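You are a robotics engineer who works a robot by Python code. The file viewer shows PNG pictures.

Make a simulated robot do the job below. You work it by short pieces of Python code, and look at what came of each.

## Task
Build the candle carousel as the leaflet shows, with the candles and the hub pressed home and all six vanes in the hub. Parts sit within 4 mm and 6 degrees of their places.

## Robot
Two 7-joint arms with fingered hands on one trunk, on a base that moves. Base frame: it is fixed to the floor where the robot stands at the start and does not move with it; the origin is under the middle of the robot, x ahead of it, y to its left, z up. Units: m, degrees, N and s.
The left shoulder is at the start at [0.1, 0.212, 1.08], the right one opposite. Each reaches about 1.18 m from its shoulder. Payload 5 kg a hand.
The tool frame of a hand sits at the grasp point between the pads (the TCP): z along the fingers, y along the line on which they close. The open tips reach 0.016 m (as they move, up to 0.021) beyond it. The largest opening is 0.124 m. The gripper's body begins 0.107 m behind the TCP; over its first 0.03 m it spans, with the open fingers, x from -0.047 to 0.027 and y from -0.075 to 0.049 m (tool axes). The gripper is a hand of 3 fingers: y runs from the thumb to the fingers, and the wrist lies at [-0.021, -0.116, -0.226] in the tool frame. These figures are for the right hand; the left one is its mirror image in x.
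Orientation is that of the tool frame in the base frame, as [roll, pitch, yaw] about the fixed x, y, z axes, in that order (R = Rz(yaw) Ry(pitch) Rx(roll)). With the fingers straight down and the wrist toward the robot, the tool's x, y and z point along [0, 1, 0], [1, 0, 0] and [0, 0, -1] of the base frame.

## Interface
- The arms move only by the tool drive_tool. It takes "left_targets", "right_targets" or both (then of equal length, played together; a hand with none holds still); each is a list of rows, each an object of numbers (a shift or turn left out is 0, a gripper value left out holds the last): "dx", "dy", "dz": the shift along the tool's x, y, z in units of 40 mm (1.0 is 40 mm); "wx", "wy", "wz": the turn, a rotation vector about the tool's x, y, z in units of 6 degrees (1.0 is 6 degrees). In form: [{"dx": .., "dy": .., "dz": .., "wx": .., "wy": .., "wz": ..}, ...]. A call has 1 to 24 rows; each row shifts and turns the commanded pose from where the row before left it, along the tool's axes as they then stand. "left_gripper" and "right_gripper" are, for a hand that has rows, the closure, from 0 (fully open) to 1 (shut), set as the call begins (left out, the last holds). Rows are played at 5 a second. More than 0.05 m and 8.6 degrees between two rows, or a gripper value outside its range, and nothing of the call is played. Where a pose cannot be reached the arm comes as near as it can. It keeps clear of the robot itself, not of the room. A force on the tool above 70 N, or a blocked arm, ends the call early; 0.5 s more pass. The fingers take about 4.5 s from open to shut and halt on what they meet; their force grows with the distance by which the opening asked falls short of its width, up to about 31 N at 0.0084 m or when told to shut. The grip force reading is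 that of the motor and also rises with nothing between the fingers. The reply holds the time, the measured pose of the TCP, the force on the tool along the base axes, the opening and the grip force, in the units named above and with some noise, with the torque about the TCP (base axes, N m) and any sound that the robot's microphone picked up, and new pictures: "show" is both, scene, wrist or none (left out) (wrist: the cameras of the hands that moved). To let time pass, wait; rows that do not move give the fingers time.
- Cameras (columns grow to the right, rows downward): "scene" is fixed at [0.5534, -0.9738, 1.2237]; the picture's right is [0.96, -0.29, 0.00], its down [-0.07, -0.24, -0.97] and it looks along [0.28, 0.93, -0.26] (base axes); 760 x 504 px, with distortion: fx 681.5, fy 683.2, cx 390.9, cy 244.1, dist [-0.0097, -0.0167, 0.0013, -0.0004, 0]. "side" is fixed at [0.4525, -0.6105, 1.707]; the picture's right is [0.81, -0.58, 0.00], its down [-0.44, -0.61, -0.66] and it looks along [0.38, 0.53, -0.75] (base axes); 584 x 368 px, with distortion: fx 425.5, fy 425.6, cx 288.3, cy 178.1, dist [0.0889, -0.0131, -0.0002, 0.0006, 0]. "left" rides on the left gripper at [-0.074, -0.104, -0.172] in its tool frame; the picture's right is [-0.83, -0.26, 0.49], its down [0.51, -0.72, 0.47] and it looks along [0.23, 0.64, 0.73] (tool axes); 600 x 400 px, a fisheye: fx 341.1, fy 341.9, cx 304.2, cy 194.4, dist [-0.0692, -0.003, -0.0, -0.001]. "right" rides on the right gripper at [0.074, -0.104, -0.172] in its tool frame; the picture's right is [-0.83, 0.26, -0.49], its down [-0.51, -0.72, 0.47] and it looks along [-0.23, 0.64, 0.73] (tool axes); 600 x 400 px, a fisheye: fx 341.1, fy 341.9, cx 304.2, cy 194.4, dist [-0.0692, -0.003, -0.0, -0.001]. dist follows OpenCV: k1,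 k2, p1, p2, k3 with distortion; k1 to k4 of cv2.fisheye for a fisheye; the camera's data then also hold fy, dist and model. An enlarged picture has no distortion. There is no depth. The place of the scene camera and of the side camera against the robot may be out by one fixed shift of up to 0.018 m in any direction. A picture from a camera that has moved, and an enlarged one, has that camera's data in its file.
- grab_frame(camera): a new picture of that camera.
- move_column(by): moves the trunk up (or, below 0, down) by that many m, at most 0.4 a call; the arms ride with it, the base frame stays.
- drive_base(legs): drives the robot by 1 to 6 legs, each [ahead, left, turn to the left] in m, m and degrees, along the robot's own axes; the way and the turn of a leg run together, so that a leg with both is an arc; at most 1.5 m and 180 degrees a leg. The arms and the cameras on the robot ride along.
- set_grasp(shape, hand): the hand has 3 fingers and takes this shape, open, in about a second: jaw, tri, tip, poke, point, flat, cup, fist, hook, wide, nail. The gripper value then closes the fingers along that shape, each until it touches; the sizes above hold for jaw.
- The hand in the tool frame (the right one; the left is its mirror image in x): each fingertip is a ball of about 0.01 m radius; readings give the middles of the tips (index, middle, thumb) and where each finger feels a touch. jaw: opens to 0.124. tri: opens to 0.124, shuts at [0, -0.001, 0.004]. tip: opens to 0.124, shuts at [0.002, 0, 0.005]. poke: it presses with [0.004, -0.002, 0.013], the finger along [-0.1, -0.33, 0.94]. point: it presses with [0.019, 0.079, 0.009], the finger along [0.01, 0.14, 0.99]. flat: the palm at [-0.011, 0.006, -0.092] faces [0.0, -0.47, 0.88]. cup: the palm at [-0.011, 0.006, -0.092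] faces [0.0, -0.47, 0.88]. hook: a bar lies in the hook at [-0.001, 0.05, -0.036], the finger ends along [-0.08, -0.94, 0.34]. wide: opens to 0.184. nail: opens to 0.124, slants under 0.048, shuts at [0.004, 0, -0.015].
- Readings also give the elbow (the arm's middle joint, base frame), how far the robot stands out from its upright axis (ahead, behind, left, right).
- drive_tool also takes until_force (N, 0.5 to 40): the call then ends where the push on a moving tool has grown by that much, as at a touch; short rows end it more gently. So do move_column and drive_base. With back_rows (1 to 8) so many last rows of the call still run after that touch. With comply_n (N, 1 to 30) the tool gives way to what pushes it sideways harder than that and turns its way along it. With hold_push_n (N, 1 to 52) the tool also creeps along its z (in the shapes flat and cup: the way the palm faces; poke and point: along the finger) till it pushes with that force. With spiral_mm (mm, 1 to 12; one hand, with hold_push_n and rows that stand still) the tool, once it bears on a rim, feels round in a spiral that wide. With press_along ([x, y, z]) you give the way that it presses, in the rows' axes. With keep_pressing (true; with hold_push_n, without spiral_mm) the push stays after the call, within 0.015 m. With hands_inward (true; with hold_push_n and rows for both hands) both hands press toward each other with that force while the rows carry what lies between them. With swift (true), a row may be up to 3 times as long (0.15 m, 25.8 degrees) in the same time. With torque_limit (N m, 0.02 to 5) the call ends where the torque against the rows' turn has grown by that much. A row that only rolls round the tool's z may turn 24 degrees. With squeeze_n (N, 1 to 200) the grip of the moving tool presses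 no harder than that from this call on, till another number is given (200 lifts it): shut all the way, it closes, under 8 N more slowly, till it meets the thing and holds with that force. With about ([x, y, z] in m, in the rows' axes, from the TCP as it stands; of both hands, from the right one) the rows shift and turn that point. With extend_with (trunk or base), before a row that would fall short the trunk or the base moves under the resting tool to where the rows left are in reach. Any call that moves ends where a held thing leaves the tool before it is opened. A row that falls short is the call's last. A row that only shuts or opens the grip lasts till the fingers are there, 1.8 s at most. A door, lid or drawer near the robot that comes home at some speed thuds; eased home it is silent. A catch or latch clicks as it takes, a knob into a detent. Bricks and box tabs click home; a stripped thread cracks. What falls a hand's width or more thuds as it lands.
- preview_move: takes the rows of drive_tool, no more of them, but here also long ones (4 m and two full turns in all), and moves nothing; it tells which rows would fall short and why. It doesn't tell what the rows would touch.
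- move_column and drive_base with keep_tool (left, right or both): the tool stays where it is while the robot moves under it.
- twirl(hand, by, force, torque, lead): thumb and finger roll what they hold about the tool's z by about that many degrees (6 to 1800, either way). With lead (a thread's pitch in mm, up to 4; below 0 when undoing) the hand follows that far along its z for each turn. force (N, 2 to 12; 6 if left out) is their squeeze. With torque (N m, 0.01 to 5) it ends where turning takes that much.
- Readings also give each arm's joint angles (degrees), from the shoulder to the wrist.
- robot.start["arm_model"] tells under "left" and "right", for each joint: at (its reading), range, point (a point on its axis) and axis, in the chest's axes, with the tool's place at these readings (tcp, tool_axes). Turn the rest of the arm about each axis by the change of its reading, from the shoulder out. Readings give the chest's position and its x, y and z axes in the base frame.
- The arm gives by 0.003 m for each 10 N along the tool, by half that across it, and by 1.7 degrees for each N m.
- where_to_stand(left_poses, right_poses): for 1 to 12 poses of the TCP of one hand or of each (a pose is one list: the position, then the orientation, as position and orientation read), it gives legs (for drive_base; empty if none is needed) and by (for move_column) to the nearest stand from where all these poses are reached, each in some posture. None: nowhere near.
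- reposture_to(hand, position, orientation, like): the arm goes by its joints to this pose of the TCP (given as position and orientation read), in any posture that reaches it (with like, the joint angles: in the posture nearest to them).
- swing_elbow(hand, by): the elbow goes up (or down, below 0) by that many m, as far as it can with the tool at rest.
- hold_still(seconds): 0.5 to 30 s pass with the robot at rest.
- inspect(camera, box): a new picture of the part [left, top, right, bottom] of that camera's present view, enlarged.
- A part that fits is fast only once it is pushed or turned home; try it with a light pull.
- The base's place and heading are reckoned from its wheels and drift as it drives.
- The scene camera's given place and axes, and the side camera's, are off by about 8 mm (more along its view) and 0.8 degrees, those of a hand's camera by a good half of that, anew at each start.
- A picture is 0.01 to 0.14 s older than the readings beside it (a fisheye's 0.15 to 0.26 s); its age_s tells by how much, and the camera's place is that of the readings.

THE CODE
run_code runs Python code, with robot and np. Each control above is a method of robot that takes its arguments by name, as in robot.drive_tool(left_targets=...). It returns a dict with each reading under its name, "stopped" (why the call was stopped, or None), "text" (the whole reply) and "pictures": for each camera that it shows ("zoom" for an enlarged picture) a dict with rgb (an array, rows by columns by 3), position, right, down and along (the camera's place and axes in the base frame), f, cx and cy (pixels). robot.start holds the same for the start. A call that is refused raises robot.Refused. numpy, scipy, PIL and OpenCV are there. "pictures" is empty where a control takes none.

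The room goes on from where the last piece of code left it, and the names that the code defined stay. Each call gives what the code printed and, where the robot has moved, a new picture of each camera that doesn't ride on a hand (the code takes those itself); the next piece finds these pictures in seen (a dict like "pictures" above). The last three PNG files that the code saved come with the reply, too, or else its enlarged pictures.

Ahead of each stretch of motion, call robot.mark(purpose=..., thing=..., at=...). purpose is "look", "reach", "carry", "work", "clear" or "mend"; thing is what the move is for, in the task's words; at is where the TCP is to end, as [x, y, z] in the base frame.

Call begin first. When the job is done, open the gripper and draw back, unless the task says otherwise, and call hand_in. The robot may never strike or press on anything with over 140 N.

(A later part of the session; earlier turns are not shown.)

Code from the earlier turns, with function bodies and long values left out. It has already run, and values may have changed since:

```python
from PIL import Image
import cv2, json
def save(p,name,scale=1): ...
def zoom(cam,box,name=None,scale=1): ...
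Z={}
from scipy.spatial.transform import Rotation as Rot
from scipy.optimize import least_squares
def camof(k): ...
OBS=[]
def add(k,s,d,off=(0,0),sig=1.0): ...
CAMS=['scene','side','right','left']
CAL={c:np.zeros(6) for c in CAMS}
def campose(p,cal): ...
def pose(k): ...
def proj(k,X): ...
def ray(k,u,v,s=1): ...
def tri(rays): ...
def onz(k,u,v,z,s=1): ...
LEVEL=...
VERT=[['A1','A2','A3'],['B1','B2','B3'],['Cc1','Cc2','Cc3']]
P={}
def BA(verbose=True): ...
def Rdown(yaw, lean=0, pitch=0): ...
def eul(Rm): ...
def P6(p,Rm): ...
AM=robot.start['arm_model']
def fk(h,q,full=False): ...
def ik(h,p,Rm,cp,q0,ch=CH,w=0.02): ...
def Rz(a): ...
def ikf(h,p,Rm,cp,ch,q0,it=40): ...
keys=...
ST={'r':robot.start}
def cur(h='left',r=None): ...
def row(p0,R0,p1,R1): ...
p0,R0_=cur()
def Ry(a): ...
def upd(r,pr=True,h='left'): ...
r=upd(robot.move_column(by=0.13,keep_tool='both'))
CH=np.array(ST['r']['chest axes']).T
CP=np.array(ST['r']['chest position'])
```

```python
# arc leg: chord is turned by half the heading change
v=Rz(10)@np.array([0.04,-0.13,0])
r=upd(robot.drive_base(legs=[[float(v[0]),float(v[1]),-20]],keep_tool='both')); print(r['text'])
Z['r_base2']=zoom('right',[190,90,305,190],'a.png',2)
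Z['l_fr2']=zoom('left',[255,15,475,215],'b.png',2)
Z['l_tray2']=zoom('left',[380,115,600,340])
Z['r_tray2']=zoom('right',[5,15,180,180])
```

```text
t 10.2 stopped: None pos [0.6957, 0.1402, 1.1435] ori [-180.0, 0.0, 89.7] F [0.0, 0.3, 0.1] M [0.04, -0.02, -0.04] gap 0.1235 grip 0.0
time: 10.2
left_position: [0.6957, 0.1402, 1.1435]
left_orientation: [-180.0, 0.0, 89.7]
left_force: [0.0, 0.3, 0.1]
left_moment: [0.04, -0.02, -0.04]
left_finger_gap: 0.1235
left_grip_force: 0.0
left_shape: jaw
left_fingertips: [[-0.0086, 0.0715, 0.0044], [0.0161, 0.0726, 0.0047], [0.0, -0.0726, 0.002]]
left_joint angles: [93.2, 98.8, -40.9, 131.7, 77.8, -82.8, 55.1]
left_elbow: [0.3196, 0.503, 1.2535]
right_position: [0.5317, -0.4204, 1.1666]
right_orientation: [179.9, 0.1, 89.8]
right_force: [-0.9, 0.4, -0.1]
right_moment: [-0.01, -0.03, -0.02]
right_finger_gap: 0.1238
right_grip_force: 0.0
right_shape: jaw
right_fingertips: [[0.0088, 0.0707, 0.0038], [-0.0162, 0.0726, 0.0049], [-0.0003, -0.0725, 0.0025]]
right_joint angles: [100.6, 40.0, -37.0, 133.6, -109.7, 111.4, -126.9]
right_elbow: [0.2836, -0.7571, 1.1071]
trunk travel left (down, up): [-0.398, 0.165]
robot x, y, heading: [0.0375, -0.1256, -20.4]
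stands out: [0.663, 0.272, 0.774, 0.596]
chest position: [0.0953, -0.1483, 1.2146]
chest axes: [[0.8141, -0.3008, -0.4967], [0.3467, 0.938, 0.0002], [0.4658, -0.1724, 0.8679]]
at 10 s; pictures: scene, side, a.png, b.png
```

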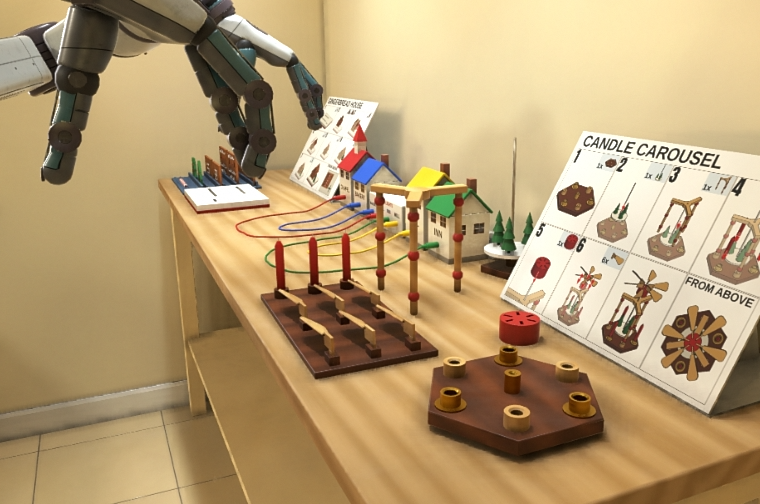

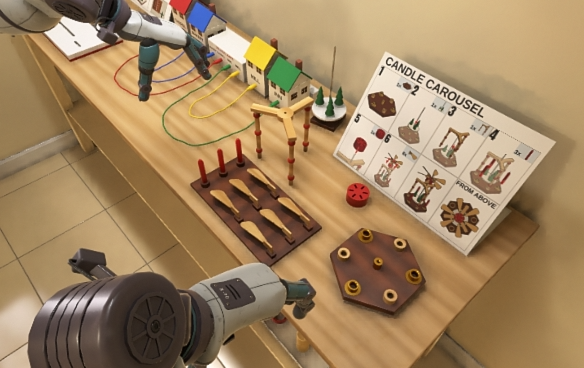

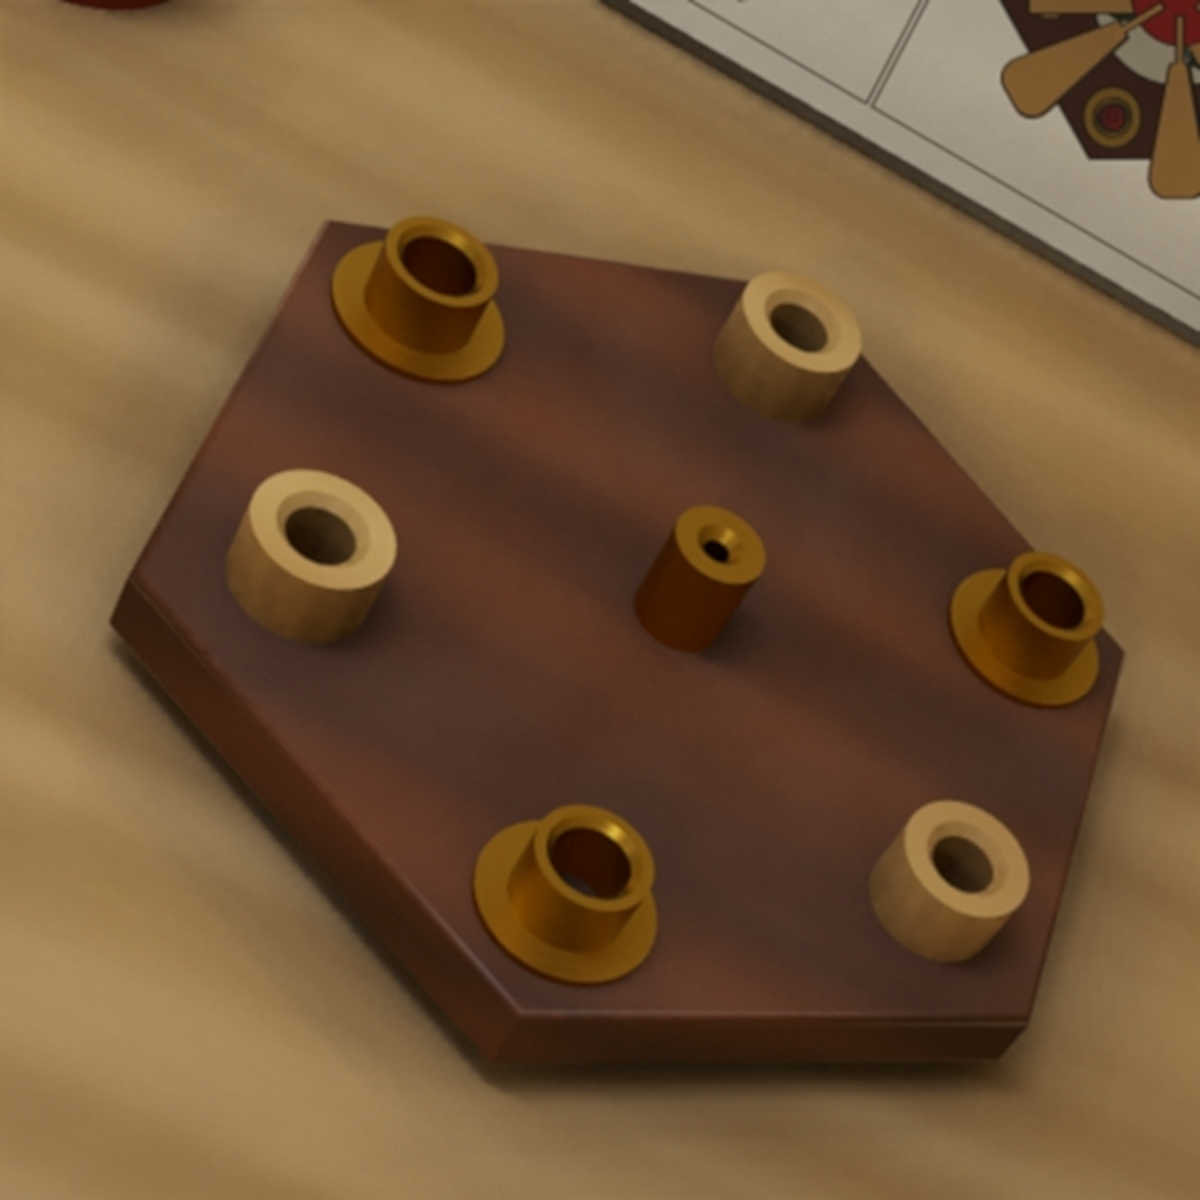

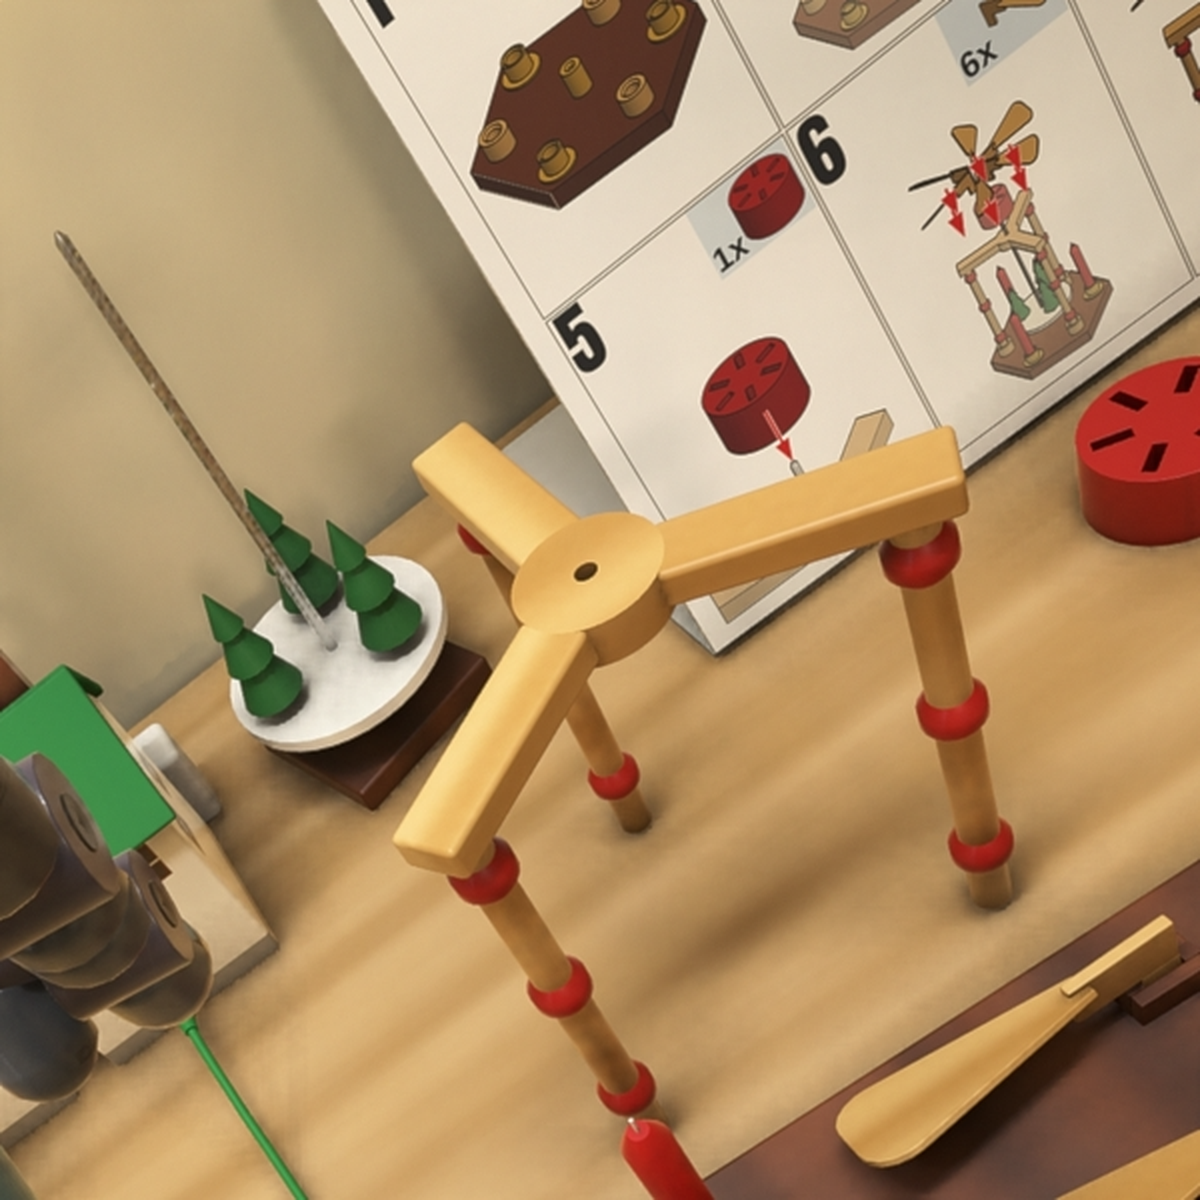

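```python
PRE={'scene':'sc','side':'si','right':'r','left':'l'}
RAW={c:robot.start['pictures'][c] for c in CAMS}
def fresh(*cams):
    for c in cams: RAW[c]=robot.grab_frame(camera=c)['pictures'][c]
def rawproj(cam,X):
    p=RAW[cam]; c,Rm=campose(p,CAL[cam]); x=((np.atleast_2d(X)-c)@Rm).reshape(-1,1,3)
    K=np.array([[p['f'],0,p['cx']],[0,p['fy'],p['cy']],[0,0,1.]])
    if p['model']=='fisheye': uv,_=cv2.fisheye.projectPoints(x,np.zeros(3),np.zeros(3),K,np.array(p['dist'],float))
    else: uv,_=cv2.projectPoints(x,np.zeros(3),np.zeros(3),K,np.array(p['dist'],float))
    return uv.reshape(-1,2),np.linalg.norm(x.reshape(-1,3),axis=1)
def zat(cam,X,half,name):
    uv,d=rawproj(cam,X); u,v=uv[0]; s=max(RAW[cam]['f']*half/d[0],8); H,W_=RAW[cam]['rgb'].shape[:2]
    box=[max(0,round(u-s)),max(0,round(v-s)),min(W_,round(u+s)),min(H,round(v+s))]
    k=PRE[cam]+'_'+name; Z[k]=zoom(cam,box); return k
def circ(c,r,n=(0,0,1),N=60):
    n=np.array(n,float); n/=np.linalg.norm(n); a=np.cross(n,[0.3,0.9,0.1]); a/=np.linalg.norm(a); b=np.cross(n,a); t=np.linspace(0,2*np.pi,N+1)[:,None]
    return np.array(c)+r*(np.cos(t)*a+np.sin(t)*b)
def over(k,lines=(),balls=(),pts=(),s=1.0,gain=1.0,grid=0):
    im=np.clip(255*(Z[k]['rgb']/255.)**(1/gain),0,255).astype(np.uint8)
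    im=cv2.resize(im,None,fx=s,fy=s,interpolation=cv2.INTER_CUBIC); c,_=pose(k)
    L=list(lines)+[circ(b,r_,np.array(b)-c) for b,r_ in balls]
    for l in L:
        uv=(proj(k,np.array(l))+.5)*s-.5; cv2.polylines(im,[(uv*16).astype(np.int32)],False,(0,255,255),1,cv2.LINE_AA,4)
    for p in pts:
        u,v=(proj(k,p)+.5)*s-.5
        for d in((4,0),(0,4)): cv2.line(im,(int((u-d[0])*16),int((v-d[1])*16)),(int((u+d[0])*16),int((v+d[1])*16)),(255,0,255),1,cv2.LINE_AA,4)
    return im
def tile(ims,name,cols=2):
    w=max(i.shape[1] for i in ims); h=max(i.shape[0] for i in ims); rows=-(-len(ims)//cols)
    T=np.zeros((h*rows,w*min(cols,len(ims)),3),np.uint8)
    for n,i in enumerate(ims): T[(n//cols)*h:(n//cols)*h+i.shape[0],(n%cols)*w:(n%cols)*w+i.shape[1]]=i
    Image.fromarray(T).save(name); return w,h
def tips(h='left'):
    p,Rm=cur(h); return p+np.array(ST['r'][h+'_fingertips'])@Rm.T
fresh('left','right')
tp=tips(); ims=[]
for c in('scene','side','left'):
    for i in(0,2):
        k=zat(c,tp[i],0.025,f'tip{i}'); ims.append(over(k,balls=[(t,0.01) for t in tp],gain=1.6,s=1 if c!='side' else 1.3))
print(tile(ims,'a.png'))
for k,k0,n,uv in(('r_base2','r_base','HC2',(1124,652)),('l_fr2','l_fr','F0',(586,571.5)),('l_fr2','l_fr','S',(58,233))): print(n,proj(k,P[n])*2+.5,uv)
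```

```text
(760, 600)
HC2 [1114.4324  631.1237] (1124, 652)
F0 [574.6413 580.1259] (586, 571.5)
S [ 47.7898 241.6198] (58, 233)
at 10 s; pictures: a.png
```

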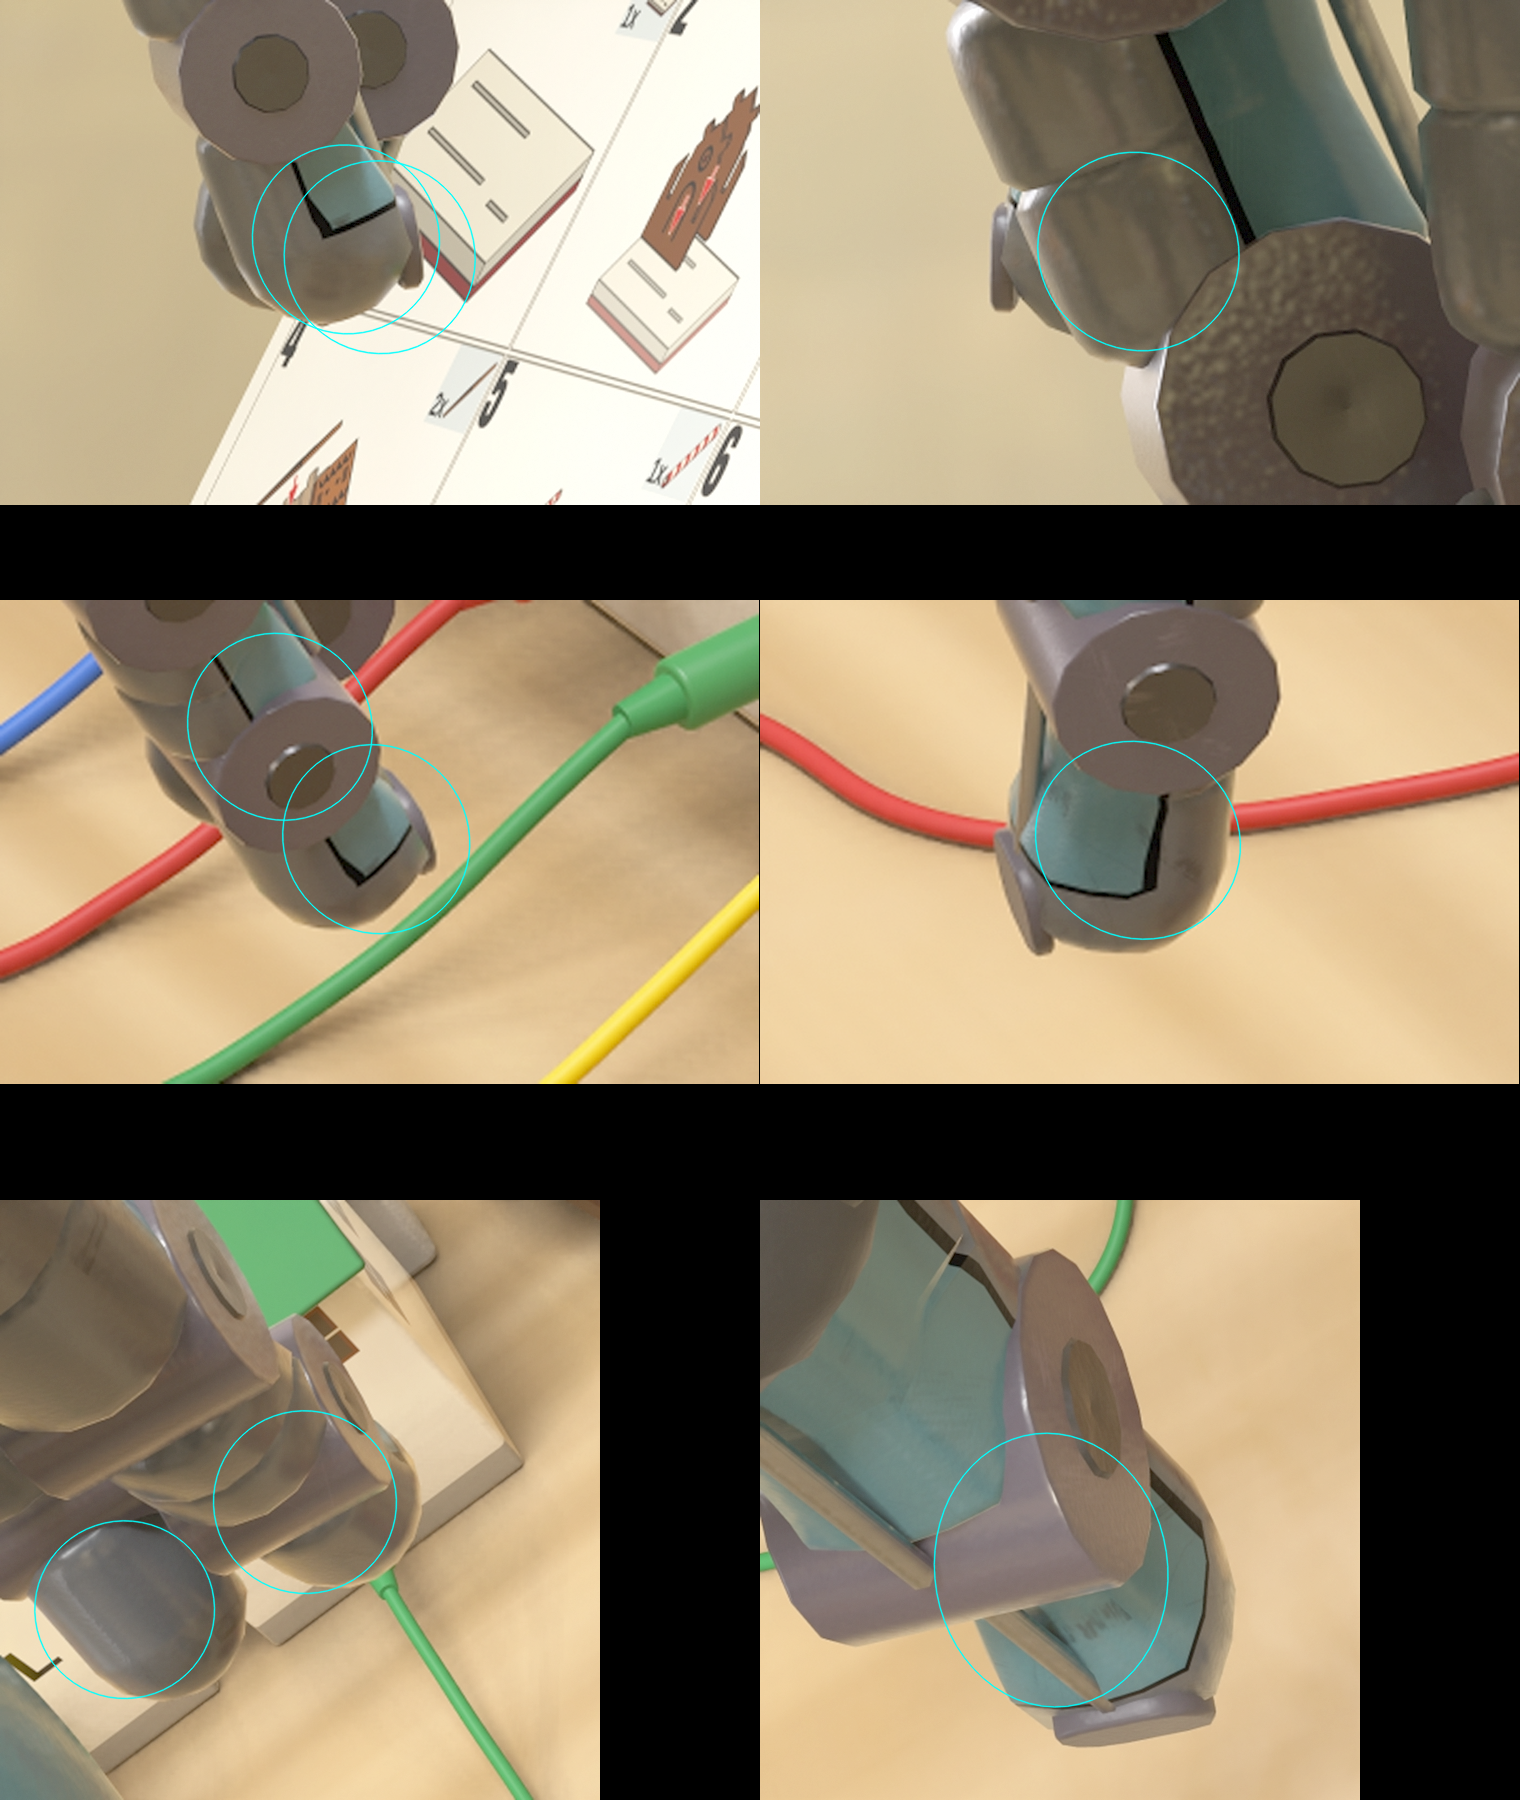

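```python
tpR=tips('right'); ims=[]
for c in('scene','side','right'):
    for i in(0,2):
        k=zat(c,tpR[i],0.03,f'rtip{i}'); ims.append(over(k,balls=[(t,0.01) for t in tpR],gain=1.6,s=1 if c!='side' else 1.3))
print(tile(ims,'a.png'))
def track(k0,k1,w=12,sr=10):
    g0=cv2.cvtColor(Z[k0]['rgb'],cv2.COLOR_RGB2GRAY).astype(np.float32); g1=cv2.cvtColor(Z[k1]['rgb'],cv2.COLOR_RGB2GRAY).astype(np.float32)
    for o in [o for o in OBS if o[0]==k0]:
        T=cv2.getRectSubPix(g0,(2*w+1,2*w+1),(o[2],o[3])); S=cv2.getRectSubPix(g1,(2*(w+sr)+1,)*2,(o[2],o[3]))
        m=cv2.matchTemplate(S,T,cv2.TM_CCOEFF_NORMED); j,i=np.unravel_index(m.argmax(),m.shape)
        if m.max()<0.9 or min(i,j)==0 or max(i,j)==2*sr: continue
        di=0.5*(m[j,i-1]-m[j,i+1])/(m[j,i-1]-2*m[j,i]+m[j,i+1]); dj=0.5*(m[j-1,i]-m[j+1,i])/(m[j-1,i]-2*m[j,i]+m[j+1,i])
        OBS.append((k1,o[1],o[2]+i+di-sr,o[3]+j+dj-sr,o[4]))
OBS[:]=[o for o in OBS if (o[0],o[1]) not in (('sc_base','HW1'),('sc_base','HW3'),('si_base','HW1'),('r_base','HC3'),('r_tray','TB'))]
n=len(OBS)
for k in('r_base','l_fr','l_tray','r_tray'): track(k,k+'2')
print(len(OBS)-n)
```

```text
(760, 600)
56
at 10 s; pictures: a.png
```

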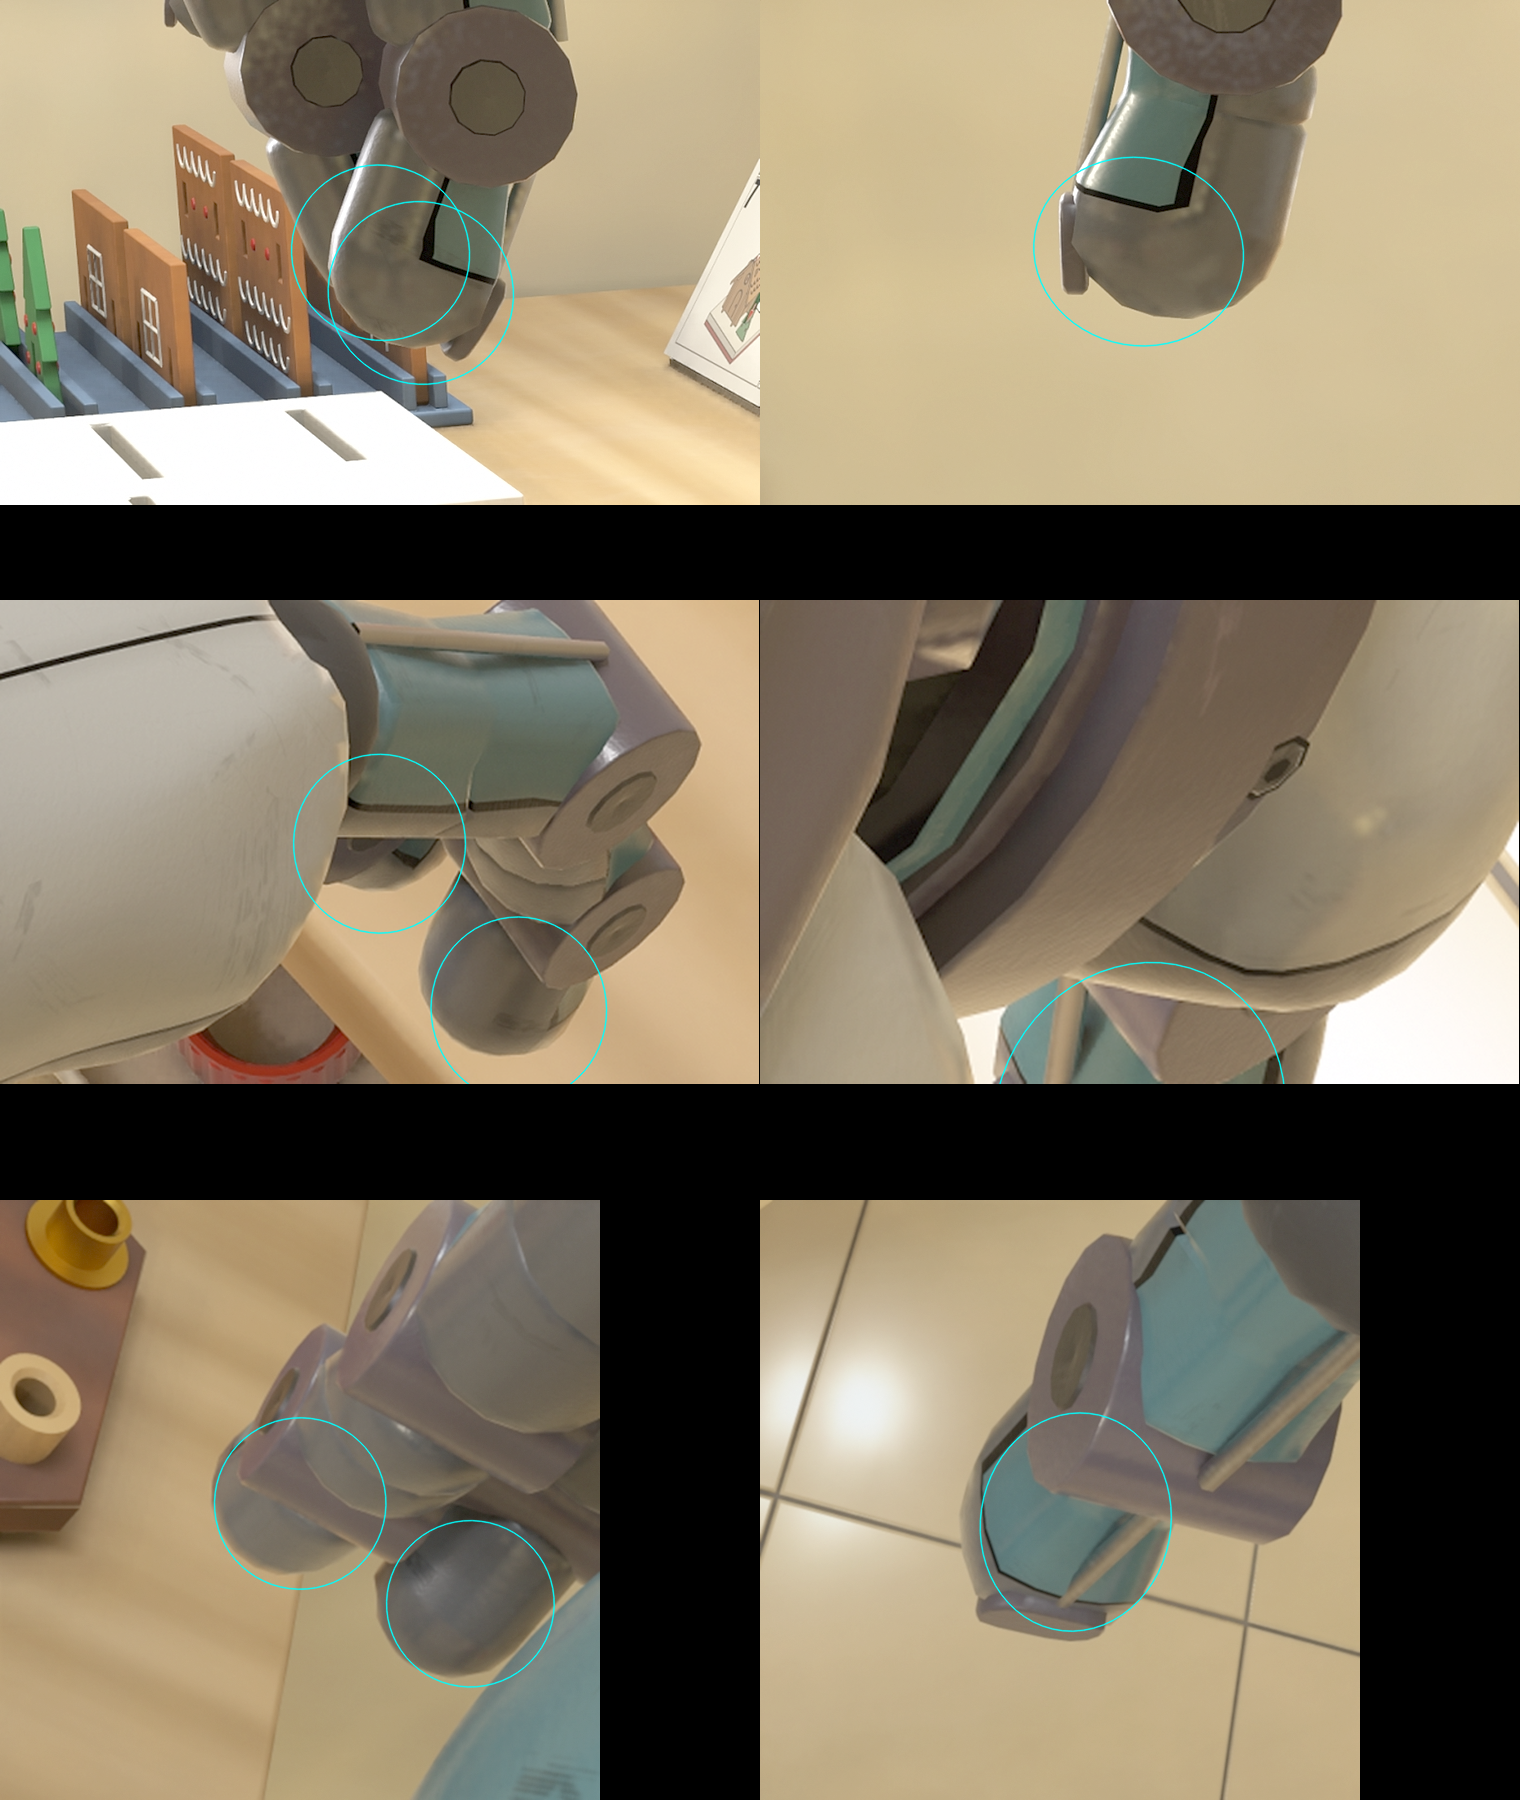

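```python
EPO0={k for k in Z if camof(k) in('left','right') and not k.endswith('2') and 'tip' not in k}
DRIFT=np.zeros(3)
def pose(k):
    c,Rm=campose(Z[k],CAL[camof(k)])
    if k in EPO0:
        Rd=Rz(np.degrees(DRIFT[2])); c=Rd@c+[DRIFT[0],DRIFT[1],0]; Rm=Rd@Rm
    return c,Rm
KN=[]  # known 3D points: key,X,u,v,sigma(m)
def addkn(k,X,u,v,s=1,sig=0.0012): KN.append((k,np.array(X),(u+.5)/s-.5,(v+.5)/s-.5,sig))
def vis(h):
    p,Rm=cur(h); t=np.array(ST['r'][h+'_fingertips'])+[[0,-0.0015,0],[0,-0.0015,0],[0,0.0015,0]]; return p+t@Rm.T
a=vis('left'); b=vis('right')
addkn('sc_tip0',a[0],317,230);addkn('sc_tip0',a[1],287,219);addkn('si_tip0',a[0],330,232,1.3);addkn('si_tip2',a[2],367,254,1.3)
addkn('l_tip0',a[0],330,295);addkn('l_tip0',a[1],156,411);addkn('l_tip2',a[2],358,398)
addkn('sc_rtip0',b[1],420,257);addkn('sc_rtip2',b[2],422,223);addkn('si_rtip0',b[1],506,362,1.3)
addkn('r_rtip0',b[0],297,289);addkn('r_rtip0',b[1],460,394);addkn('r_rtip2',b[2],296,318)
def BA(verbose=True):
    names=sorted({o[1] for o in OBS}); names=[n for n in names if sum(o[1]==n for o in OBS)>1]
    obs=[o for o in OBS if o[1] in names]
    X0=np.array([P[n] if n in P else tri([ray(o[0],o[2],o[3]) for o in obs if o[1]==n]) for n in names]); ix={n:i for i,n in enumerate(names)}
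    keys=sorted({o[0] for o in obs}); G={k:[o for o in obs if o[0]==k] for k in keys}
    GI={k:(np.array([ix[o[1]] for o in G[k]]),np.array([[o[2],o[3]] for o in G[k]]),np.array([o[4] for o in G[k]])) for k in keys}
    cache={}
    def res(x):
        for i,c in enumerate(CAMS): CAL[c]=x[6*i:6*i+6].copy()
        DRIFT[:]=x[24:27]
        key=x[:27].tobytes()
        if key not in cache:
            kn=[(proj(k,X_)-[u,v])/Z[k]['f']*((X_-pose(k)[0])@pose(k)[1][:,2])/sg for k,X_,u,v,sg in KN]
            cache.clear(); cache[key]=({k:pose(k) for k in keys},kn)
        ps,kn=cache[key]
        X=x[27:].reshape(-1,3); r=list(kn)
        for k in keys:
            I,uv,sg=GI[k]; c,Rm=ps[k]; y=(X[I]-c)@Rm
            r.append(((Z[k]['f']*y[:,:2]/y[:,2:]+[Z[k]['cx'],Z[k]['cy']]-uv)/(0.6*sg[:,None])).ravel())
        for c in CAMS:
            st,sr=(np.array([0.012,0.012,0.016]),0.01) if c in('scene','side') else (np.array([0.003,0.003,0.006]),0.005)
            r.append(CAL[c][:3]/st); r.append(CAL[c][3:]/sr)
        r.append(DRIFT/0.01)
        for g in LEVEL:
            z=X[[ix[n] for n in g],2]; r.append((z-z.mean())/0.0002)
        for g in VERT:
            z=X[[ix[n] for n in g],:2]; r.append(((z-z.mean(0))/0.0002).ravel())
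        return np.concatenate(r)
    s=least_squares(res,np.concatenate([CAL[c] for c in CAMS]+[DRIFT,X0.ravel()]),loss='soft_l1',x_scale=0.001,max_nfev=40)
    r=res(s.x); X=s.x[27:].reshape(-1,3)
    for n in names: P[n]=X[ix[n]].copy()
    print('rms',np.sqrt((r**2).mean()),'drift',DRIFT)
    for c in CAMS: print(c,CAL[c][:3]*1000,np.degrees(CAL[c][3:]))
    for o in obs:
        e=proj(o[0],P[o[1]])-o[2:4]
        if np.linalg.norm(e)>1.5*o[4]: print('  big',o[0],o[1],e)
    print('known mm',[(k,np.round(r[2*i:2*i+2]*sg*1000,1).tolist()) for i,(k,_,_,_,sg) in enumerate(KN)])
    for n in (names if verbose is True else verbose or []): print(n,P[n])
BA(['S','B0','F0','K1','K2','K3','W1','W2','W3','C1','HUB','TA','TB'])

from scipy.spatial.transform import Slerp
def path(way,v=0.04,w=7.0,blend=0.03,h='left',start=None,nmin=2,acc=2.0):
    p0,R0=start or cur(h); ps=[p0]+[np.array(a[0],float) for a in way]; Rs=[R0]+[a[1] for a in way]
    Pd=[];Qd=[]; cost=[0]
    for i in range(len(ps)-1):
        ang=np.degrees(Rot.from_matrix(Rs[i].T@Rs[i+1]).magnitude())
        cost.append(cost[-1]+max(np.linalg.norm(ps[i+1]-ps[i])/v,ang/w,1e-6))
    cost=np.array(cost); N=400; s=np.linspace(0,cost[-1],N)
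    Pd=np.stack([np.interp(s,cost,np.array(ps)[:,j]) for j in range(3)],1); Qd=Slerp(cost,Rot.from_matrix(np.array(Rs)))(s).as_quat()
    for i in range(1,N):
        if Qd[i]@Qd[i-1]<0: Qd[i]*=-1
    m=min(int(blend/v/cost[-1]*N),N//3)
    if m>0 and len(way)>1:
        def sm(A):
            E=np.concatenate([2*A[0]-A[m:0:-1],A,2*A[-1]-A[-2:-m-2:-1]]); return np.stack([np.convolve(E[:,j],np.ones(2*m+1)/(2*m+1),'valid') for j in range(A.shape[1])],1)
        Pd=sm(Pd); Qd=sm(Qd)
    n=max(nmin,int(np.ceil(cost[-1]+(acc if cost[-1]>1 else 0)))); t=np.linspace(0,n,2001); a_=min(acc,n/2)
    vel=np.minimum(1,np.minimum(t,n-t)/a_); S=np.cumsum(vel); S/=S[-1]
    u=np.interp(np.arange(1,n+1),t,S)*(N-1)
    out=[(np.array([np.interp(x,np.arange(N),Pd[:,j]) for j in range(3)]),Rot.from_quat([np.interp(x,np.arange(N),Qd[:,j]) for j in range(4)]).as_matrix()) for x in u]
    rows=[];pp,RR=p0,R0
    for p,Rm in out: rows.append(row(pp,RR,p,Rm)); pp,RR=p,Rm
    return rows
def prev(way,h='left',**kw):
    rows=path(way,h=h,**kw)
    if len(rows)>24: rows=path(way,h=h,v=0.08,w=16)
    print(len(rows),robot.preview_move(**{h+'_targets':rows})['text'])
def go(way,g=None,h='left',v=0.04,w=7.0,blend=0.03,nmin=2,hold=0,**kw):
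    rows=path(way,v,w,blend,h,nmin=nmin)+[{'dx':0.0}]*hold
    for i in range(0,len(rows),24):
        a={h+'_targets':rows[i:i+24]}
        if g is not None: a[h+'_gripper']=g
        r=robot.drive_tool(**a,**kw); upd(r,pr=(i+24>=len(rows) or bool(r['stopped'])),h=h)
        if r['stopped']: break
    return r
def G(op): return float(1-op/0.124)
prev([([P['S'][0],P['S'][1],1.135],Rdown(-20)),([P['S'][0],P['S'][1],1.07],Rdown(-20))])
```

```text
rms 0.7130924456021753 drift [-0.0001  0.0038 -0.0083]
scene [ -7.1337 -15.4457  -8.9284] [-0.4054  0.5815  0.8673]
side [  3.5152   2.7173 -14.6956] [-0.2482  0.2461 -0.0622]
right [ 1.8068  0.0568 -3.3069] [ 0.0588 -0.1714  0.4446]
left [-0.3232  2.1326 14.016 ] [-0.1525  0.2167 -0.2081]
  big r_base2 HW1 [ 0.4801 -1.5866]
  big l_tray2 TB [-0.1989  2.2776]
known mm [('sc_tip0', [-0.1, -0.1]), ('sc_tip0', [-0.5, -0.7]), ('si_tip0', [-0.5, 1.4]), ('si_tip2', [-0.3, -1.5]), ('l_tip0', [0.7, 0.5]), ('l_tip0', [-0.4, -0.2]), ('l_tip2', [-2.5, -3.6]), ('sc_rtip0', [-0.3, 0.4]), ('sc_rtip2', [0.5, -0.5]), ('si_rtip0', [-0.2, 0.9]), ('r_rtip0', [-1.0, 1.5]), ('r_rtip0', [0.1, 1.1]), ('r_rtip2', [1.4, -1.8])]
S [1.1108 0.0945 1.107 ]
B0 [ 0.8784 -0.3583  0.9049]
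F0 [0.9034 0.0218 1.0425]
K1 [0.6882 0.0735 0.9706]
K2 [0.7439 0.0784 0.9707]
K3 [0.7995 0.0831 0.9705]
W1 [ 0.8347 -0.2978  0.899 ]
W2 [ 0.9529 -0.3504  0.8989]
W3 [ 0.848  -0.4267  0.899 ]
C1 [ 0.9103 -0.2872  0.8989]
HUB [ 0.9815 -0.1821  0.8906]
TA [0.6579 0.0992 0.87  ]
TB [ 0.6844 -0.2157  0.87  ]
15 every row is in reach
left fingertips at the last pose, as now bent (base frame): [[1.174, 0.062, 1.065], [1.183, 0.086, 1.064], [1.043, 0.12, 1.066]]
at 10 s; pictures: scene, side
```

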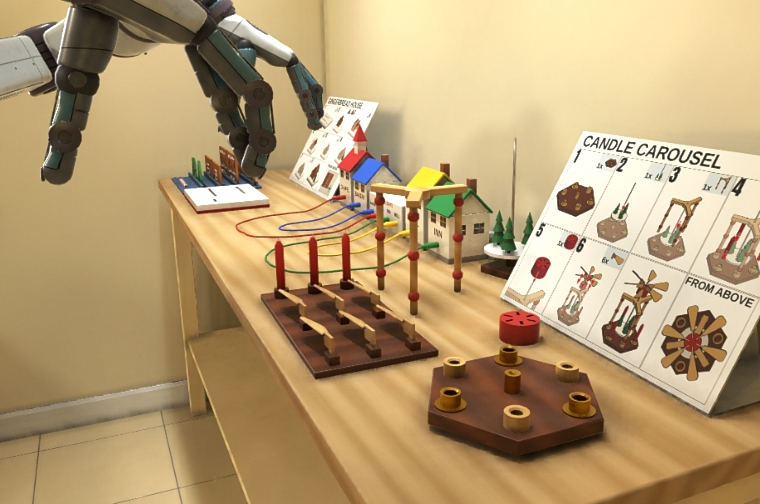

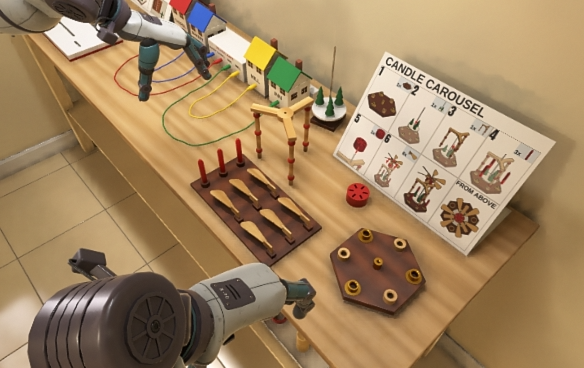

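```python
robot.mark(purpose='reach',thing='spindle with turntable',at=[1.107,0.094,1.07])
r=upd(robot.set_grasp(shape='tip',hand='left')); print(r['left_fingertips'])
r=go([([1.107,0.096,1.138],Rdown(-20))],g=G(0.026),v=0.032,hold=2); print(r['left_fingertips'],r['left_joint angles'],r['left_elbow'],r['chest position'])
fresh('left','right'); tp=tips(); X=cur()[0]+[0,0,-0.012]
ims=[over(zat(c,X,0.035,'s1'),balls=[(t,0.01) for t in tp],pts=[P['S']],gain=1.4,s=1 if c!='side' else 1.3) for c in('scene','side','left')]
ims.append(RAW['left']['rgb'])
print(tile(ims,'a.png'))
k=zat('scene',cur()[0]+[-0.03,0,0.07],0.12,'hand1'); Image.fromarray(over(k,balls=[(t,0.01) for t in tp],s=1.8,gain=1.3)).save('b.png')
```

```text
t 11.1 stopped: None pos [0.6962, 0.1402, 1.1432] ori [-180.0, 0.0, 89.7] F [-0.3, 0.3, 0.3] M [0.02, -0.02, 0.02] gap 0.1165 grip 0.1
[[0.0001, 0.0708, 0.0032], [0.0132, -0.0044, -0.0547], [0.0, -0.0726, 0.002]]
t 14.8 stopped: None pos [1.1057, 0.0949, 1.1353] ori [-180.0, 0.0, 70.0] F [-0.3, 0.1, -0.7] M [0.02, 0.01, 0.0] gap 0.024 grip 0.0
   > left_mean force: [0.04, 0.22, 0.17]
   > right_mean force: [0.02, -0.03, 0.0]
   > left joints allow a turn about the tool's z of: [40.0, -110.0]
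[[-0.0023, 0.0218, 0.0051], [0.013, -0.0042, -0.0571], [0.0009, -0.0242, 0.0036]] [110.4, 49.2, -44.4, 57.2, 62.3, -80.6, -1.3] [0.6179, 0.2535, 1.1736] [0.0974, -0.1485, 1.2124]
(760, 600)
at 15 s; pictures: scene, side, a.png, b.png
```

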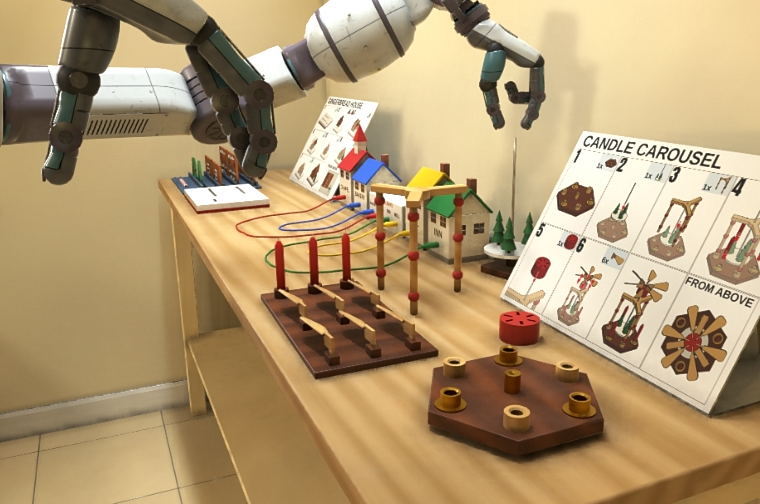

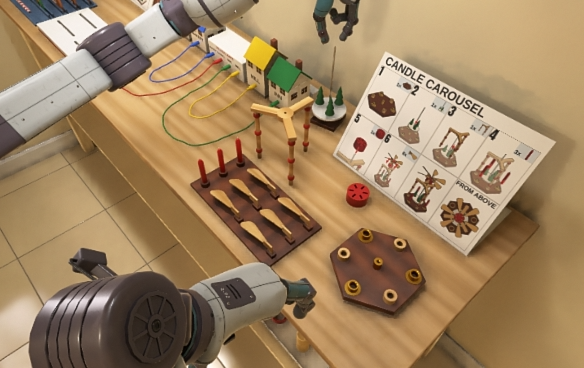

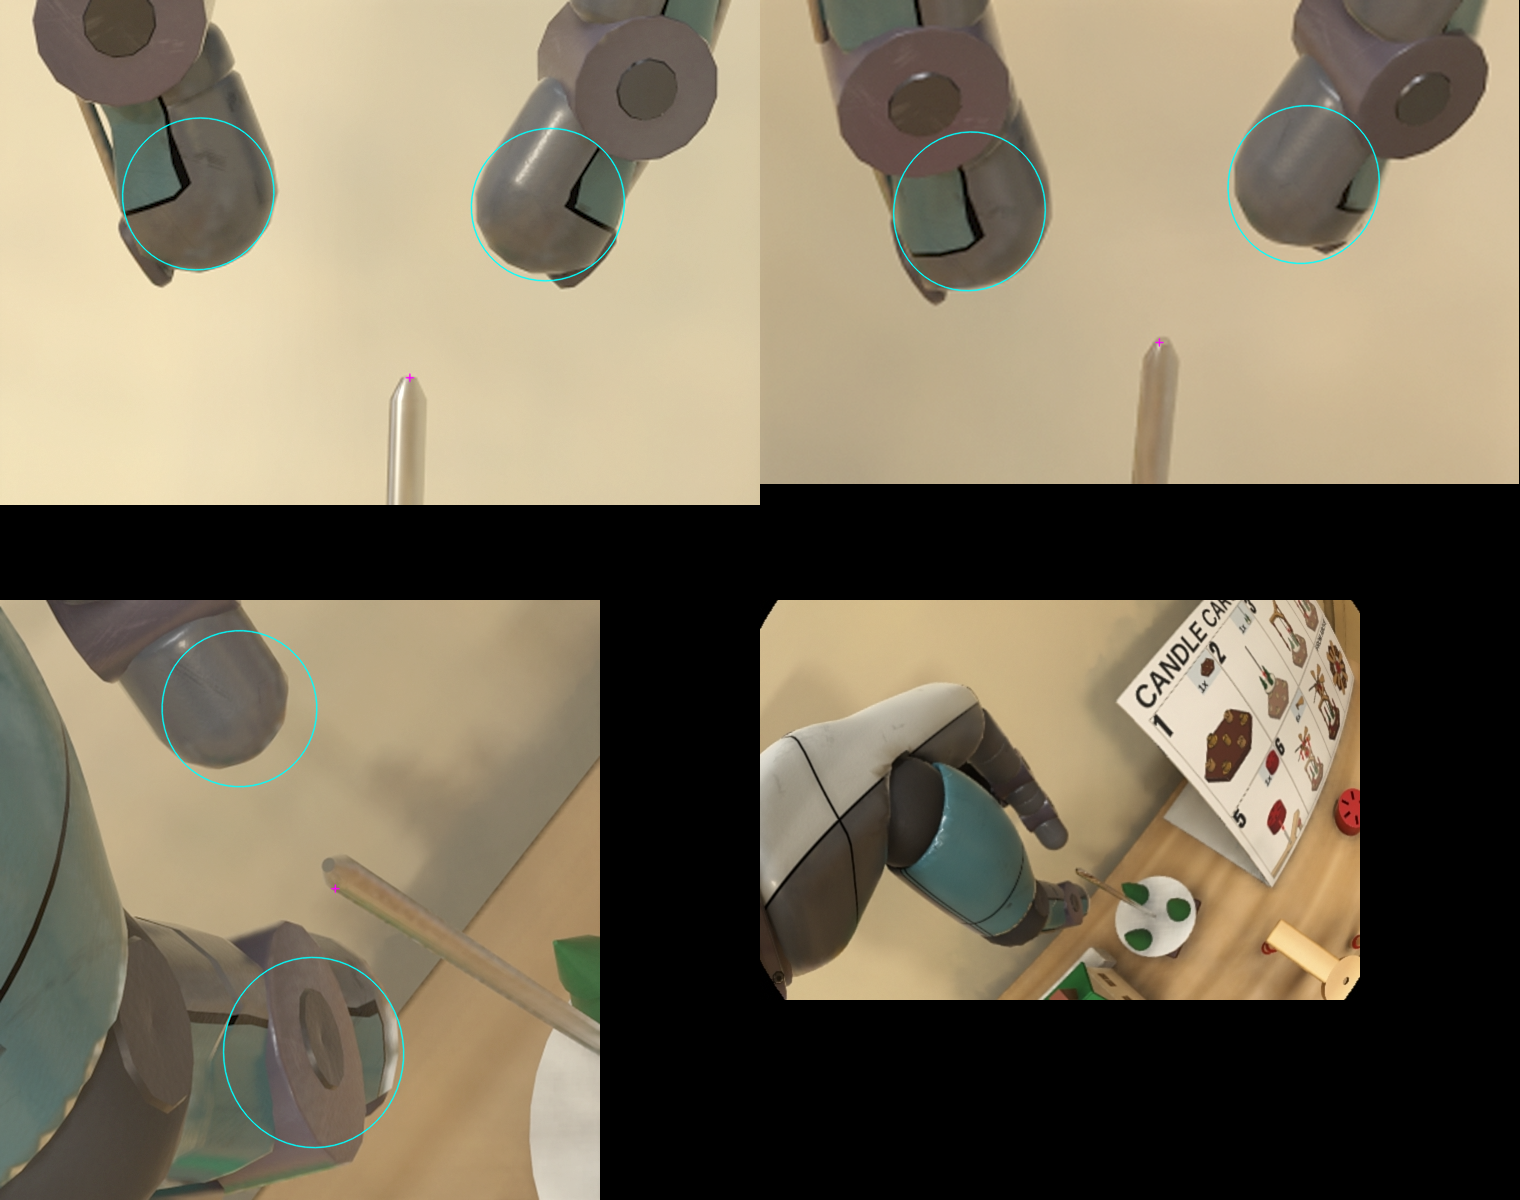

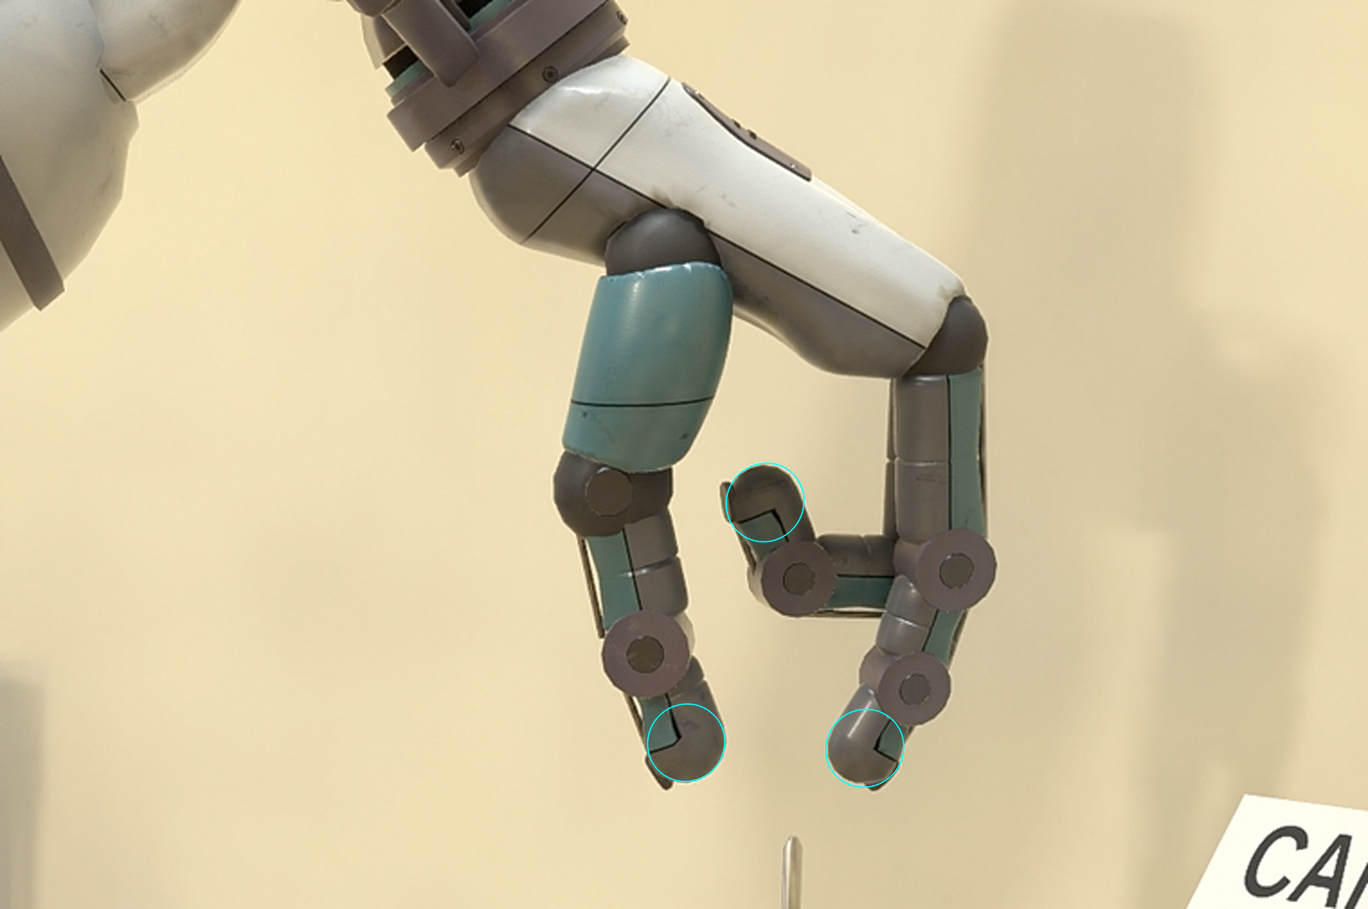

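```python
TIP1=tips().copy(); POSE1=cur()
ks=[zat('left',(P['T1']+P['T2']+P['T3'])/3,0.05,'s1t'),zat('left',P['LT'],0.03,'s1lt'),zat('left',P['LB'],0.04,'s1lb'),zat('left',P['F0'],0.015,'s1f')]
print(tile([over(k,pts=[P[n] for n in('T1','T2','T3','LT','LB','F0')],gain=1.3) for k in ks],'a.png'))
```

```text
(600, 600)
at 15 s; pictures: a.png
```

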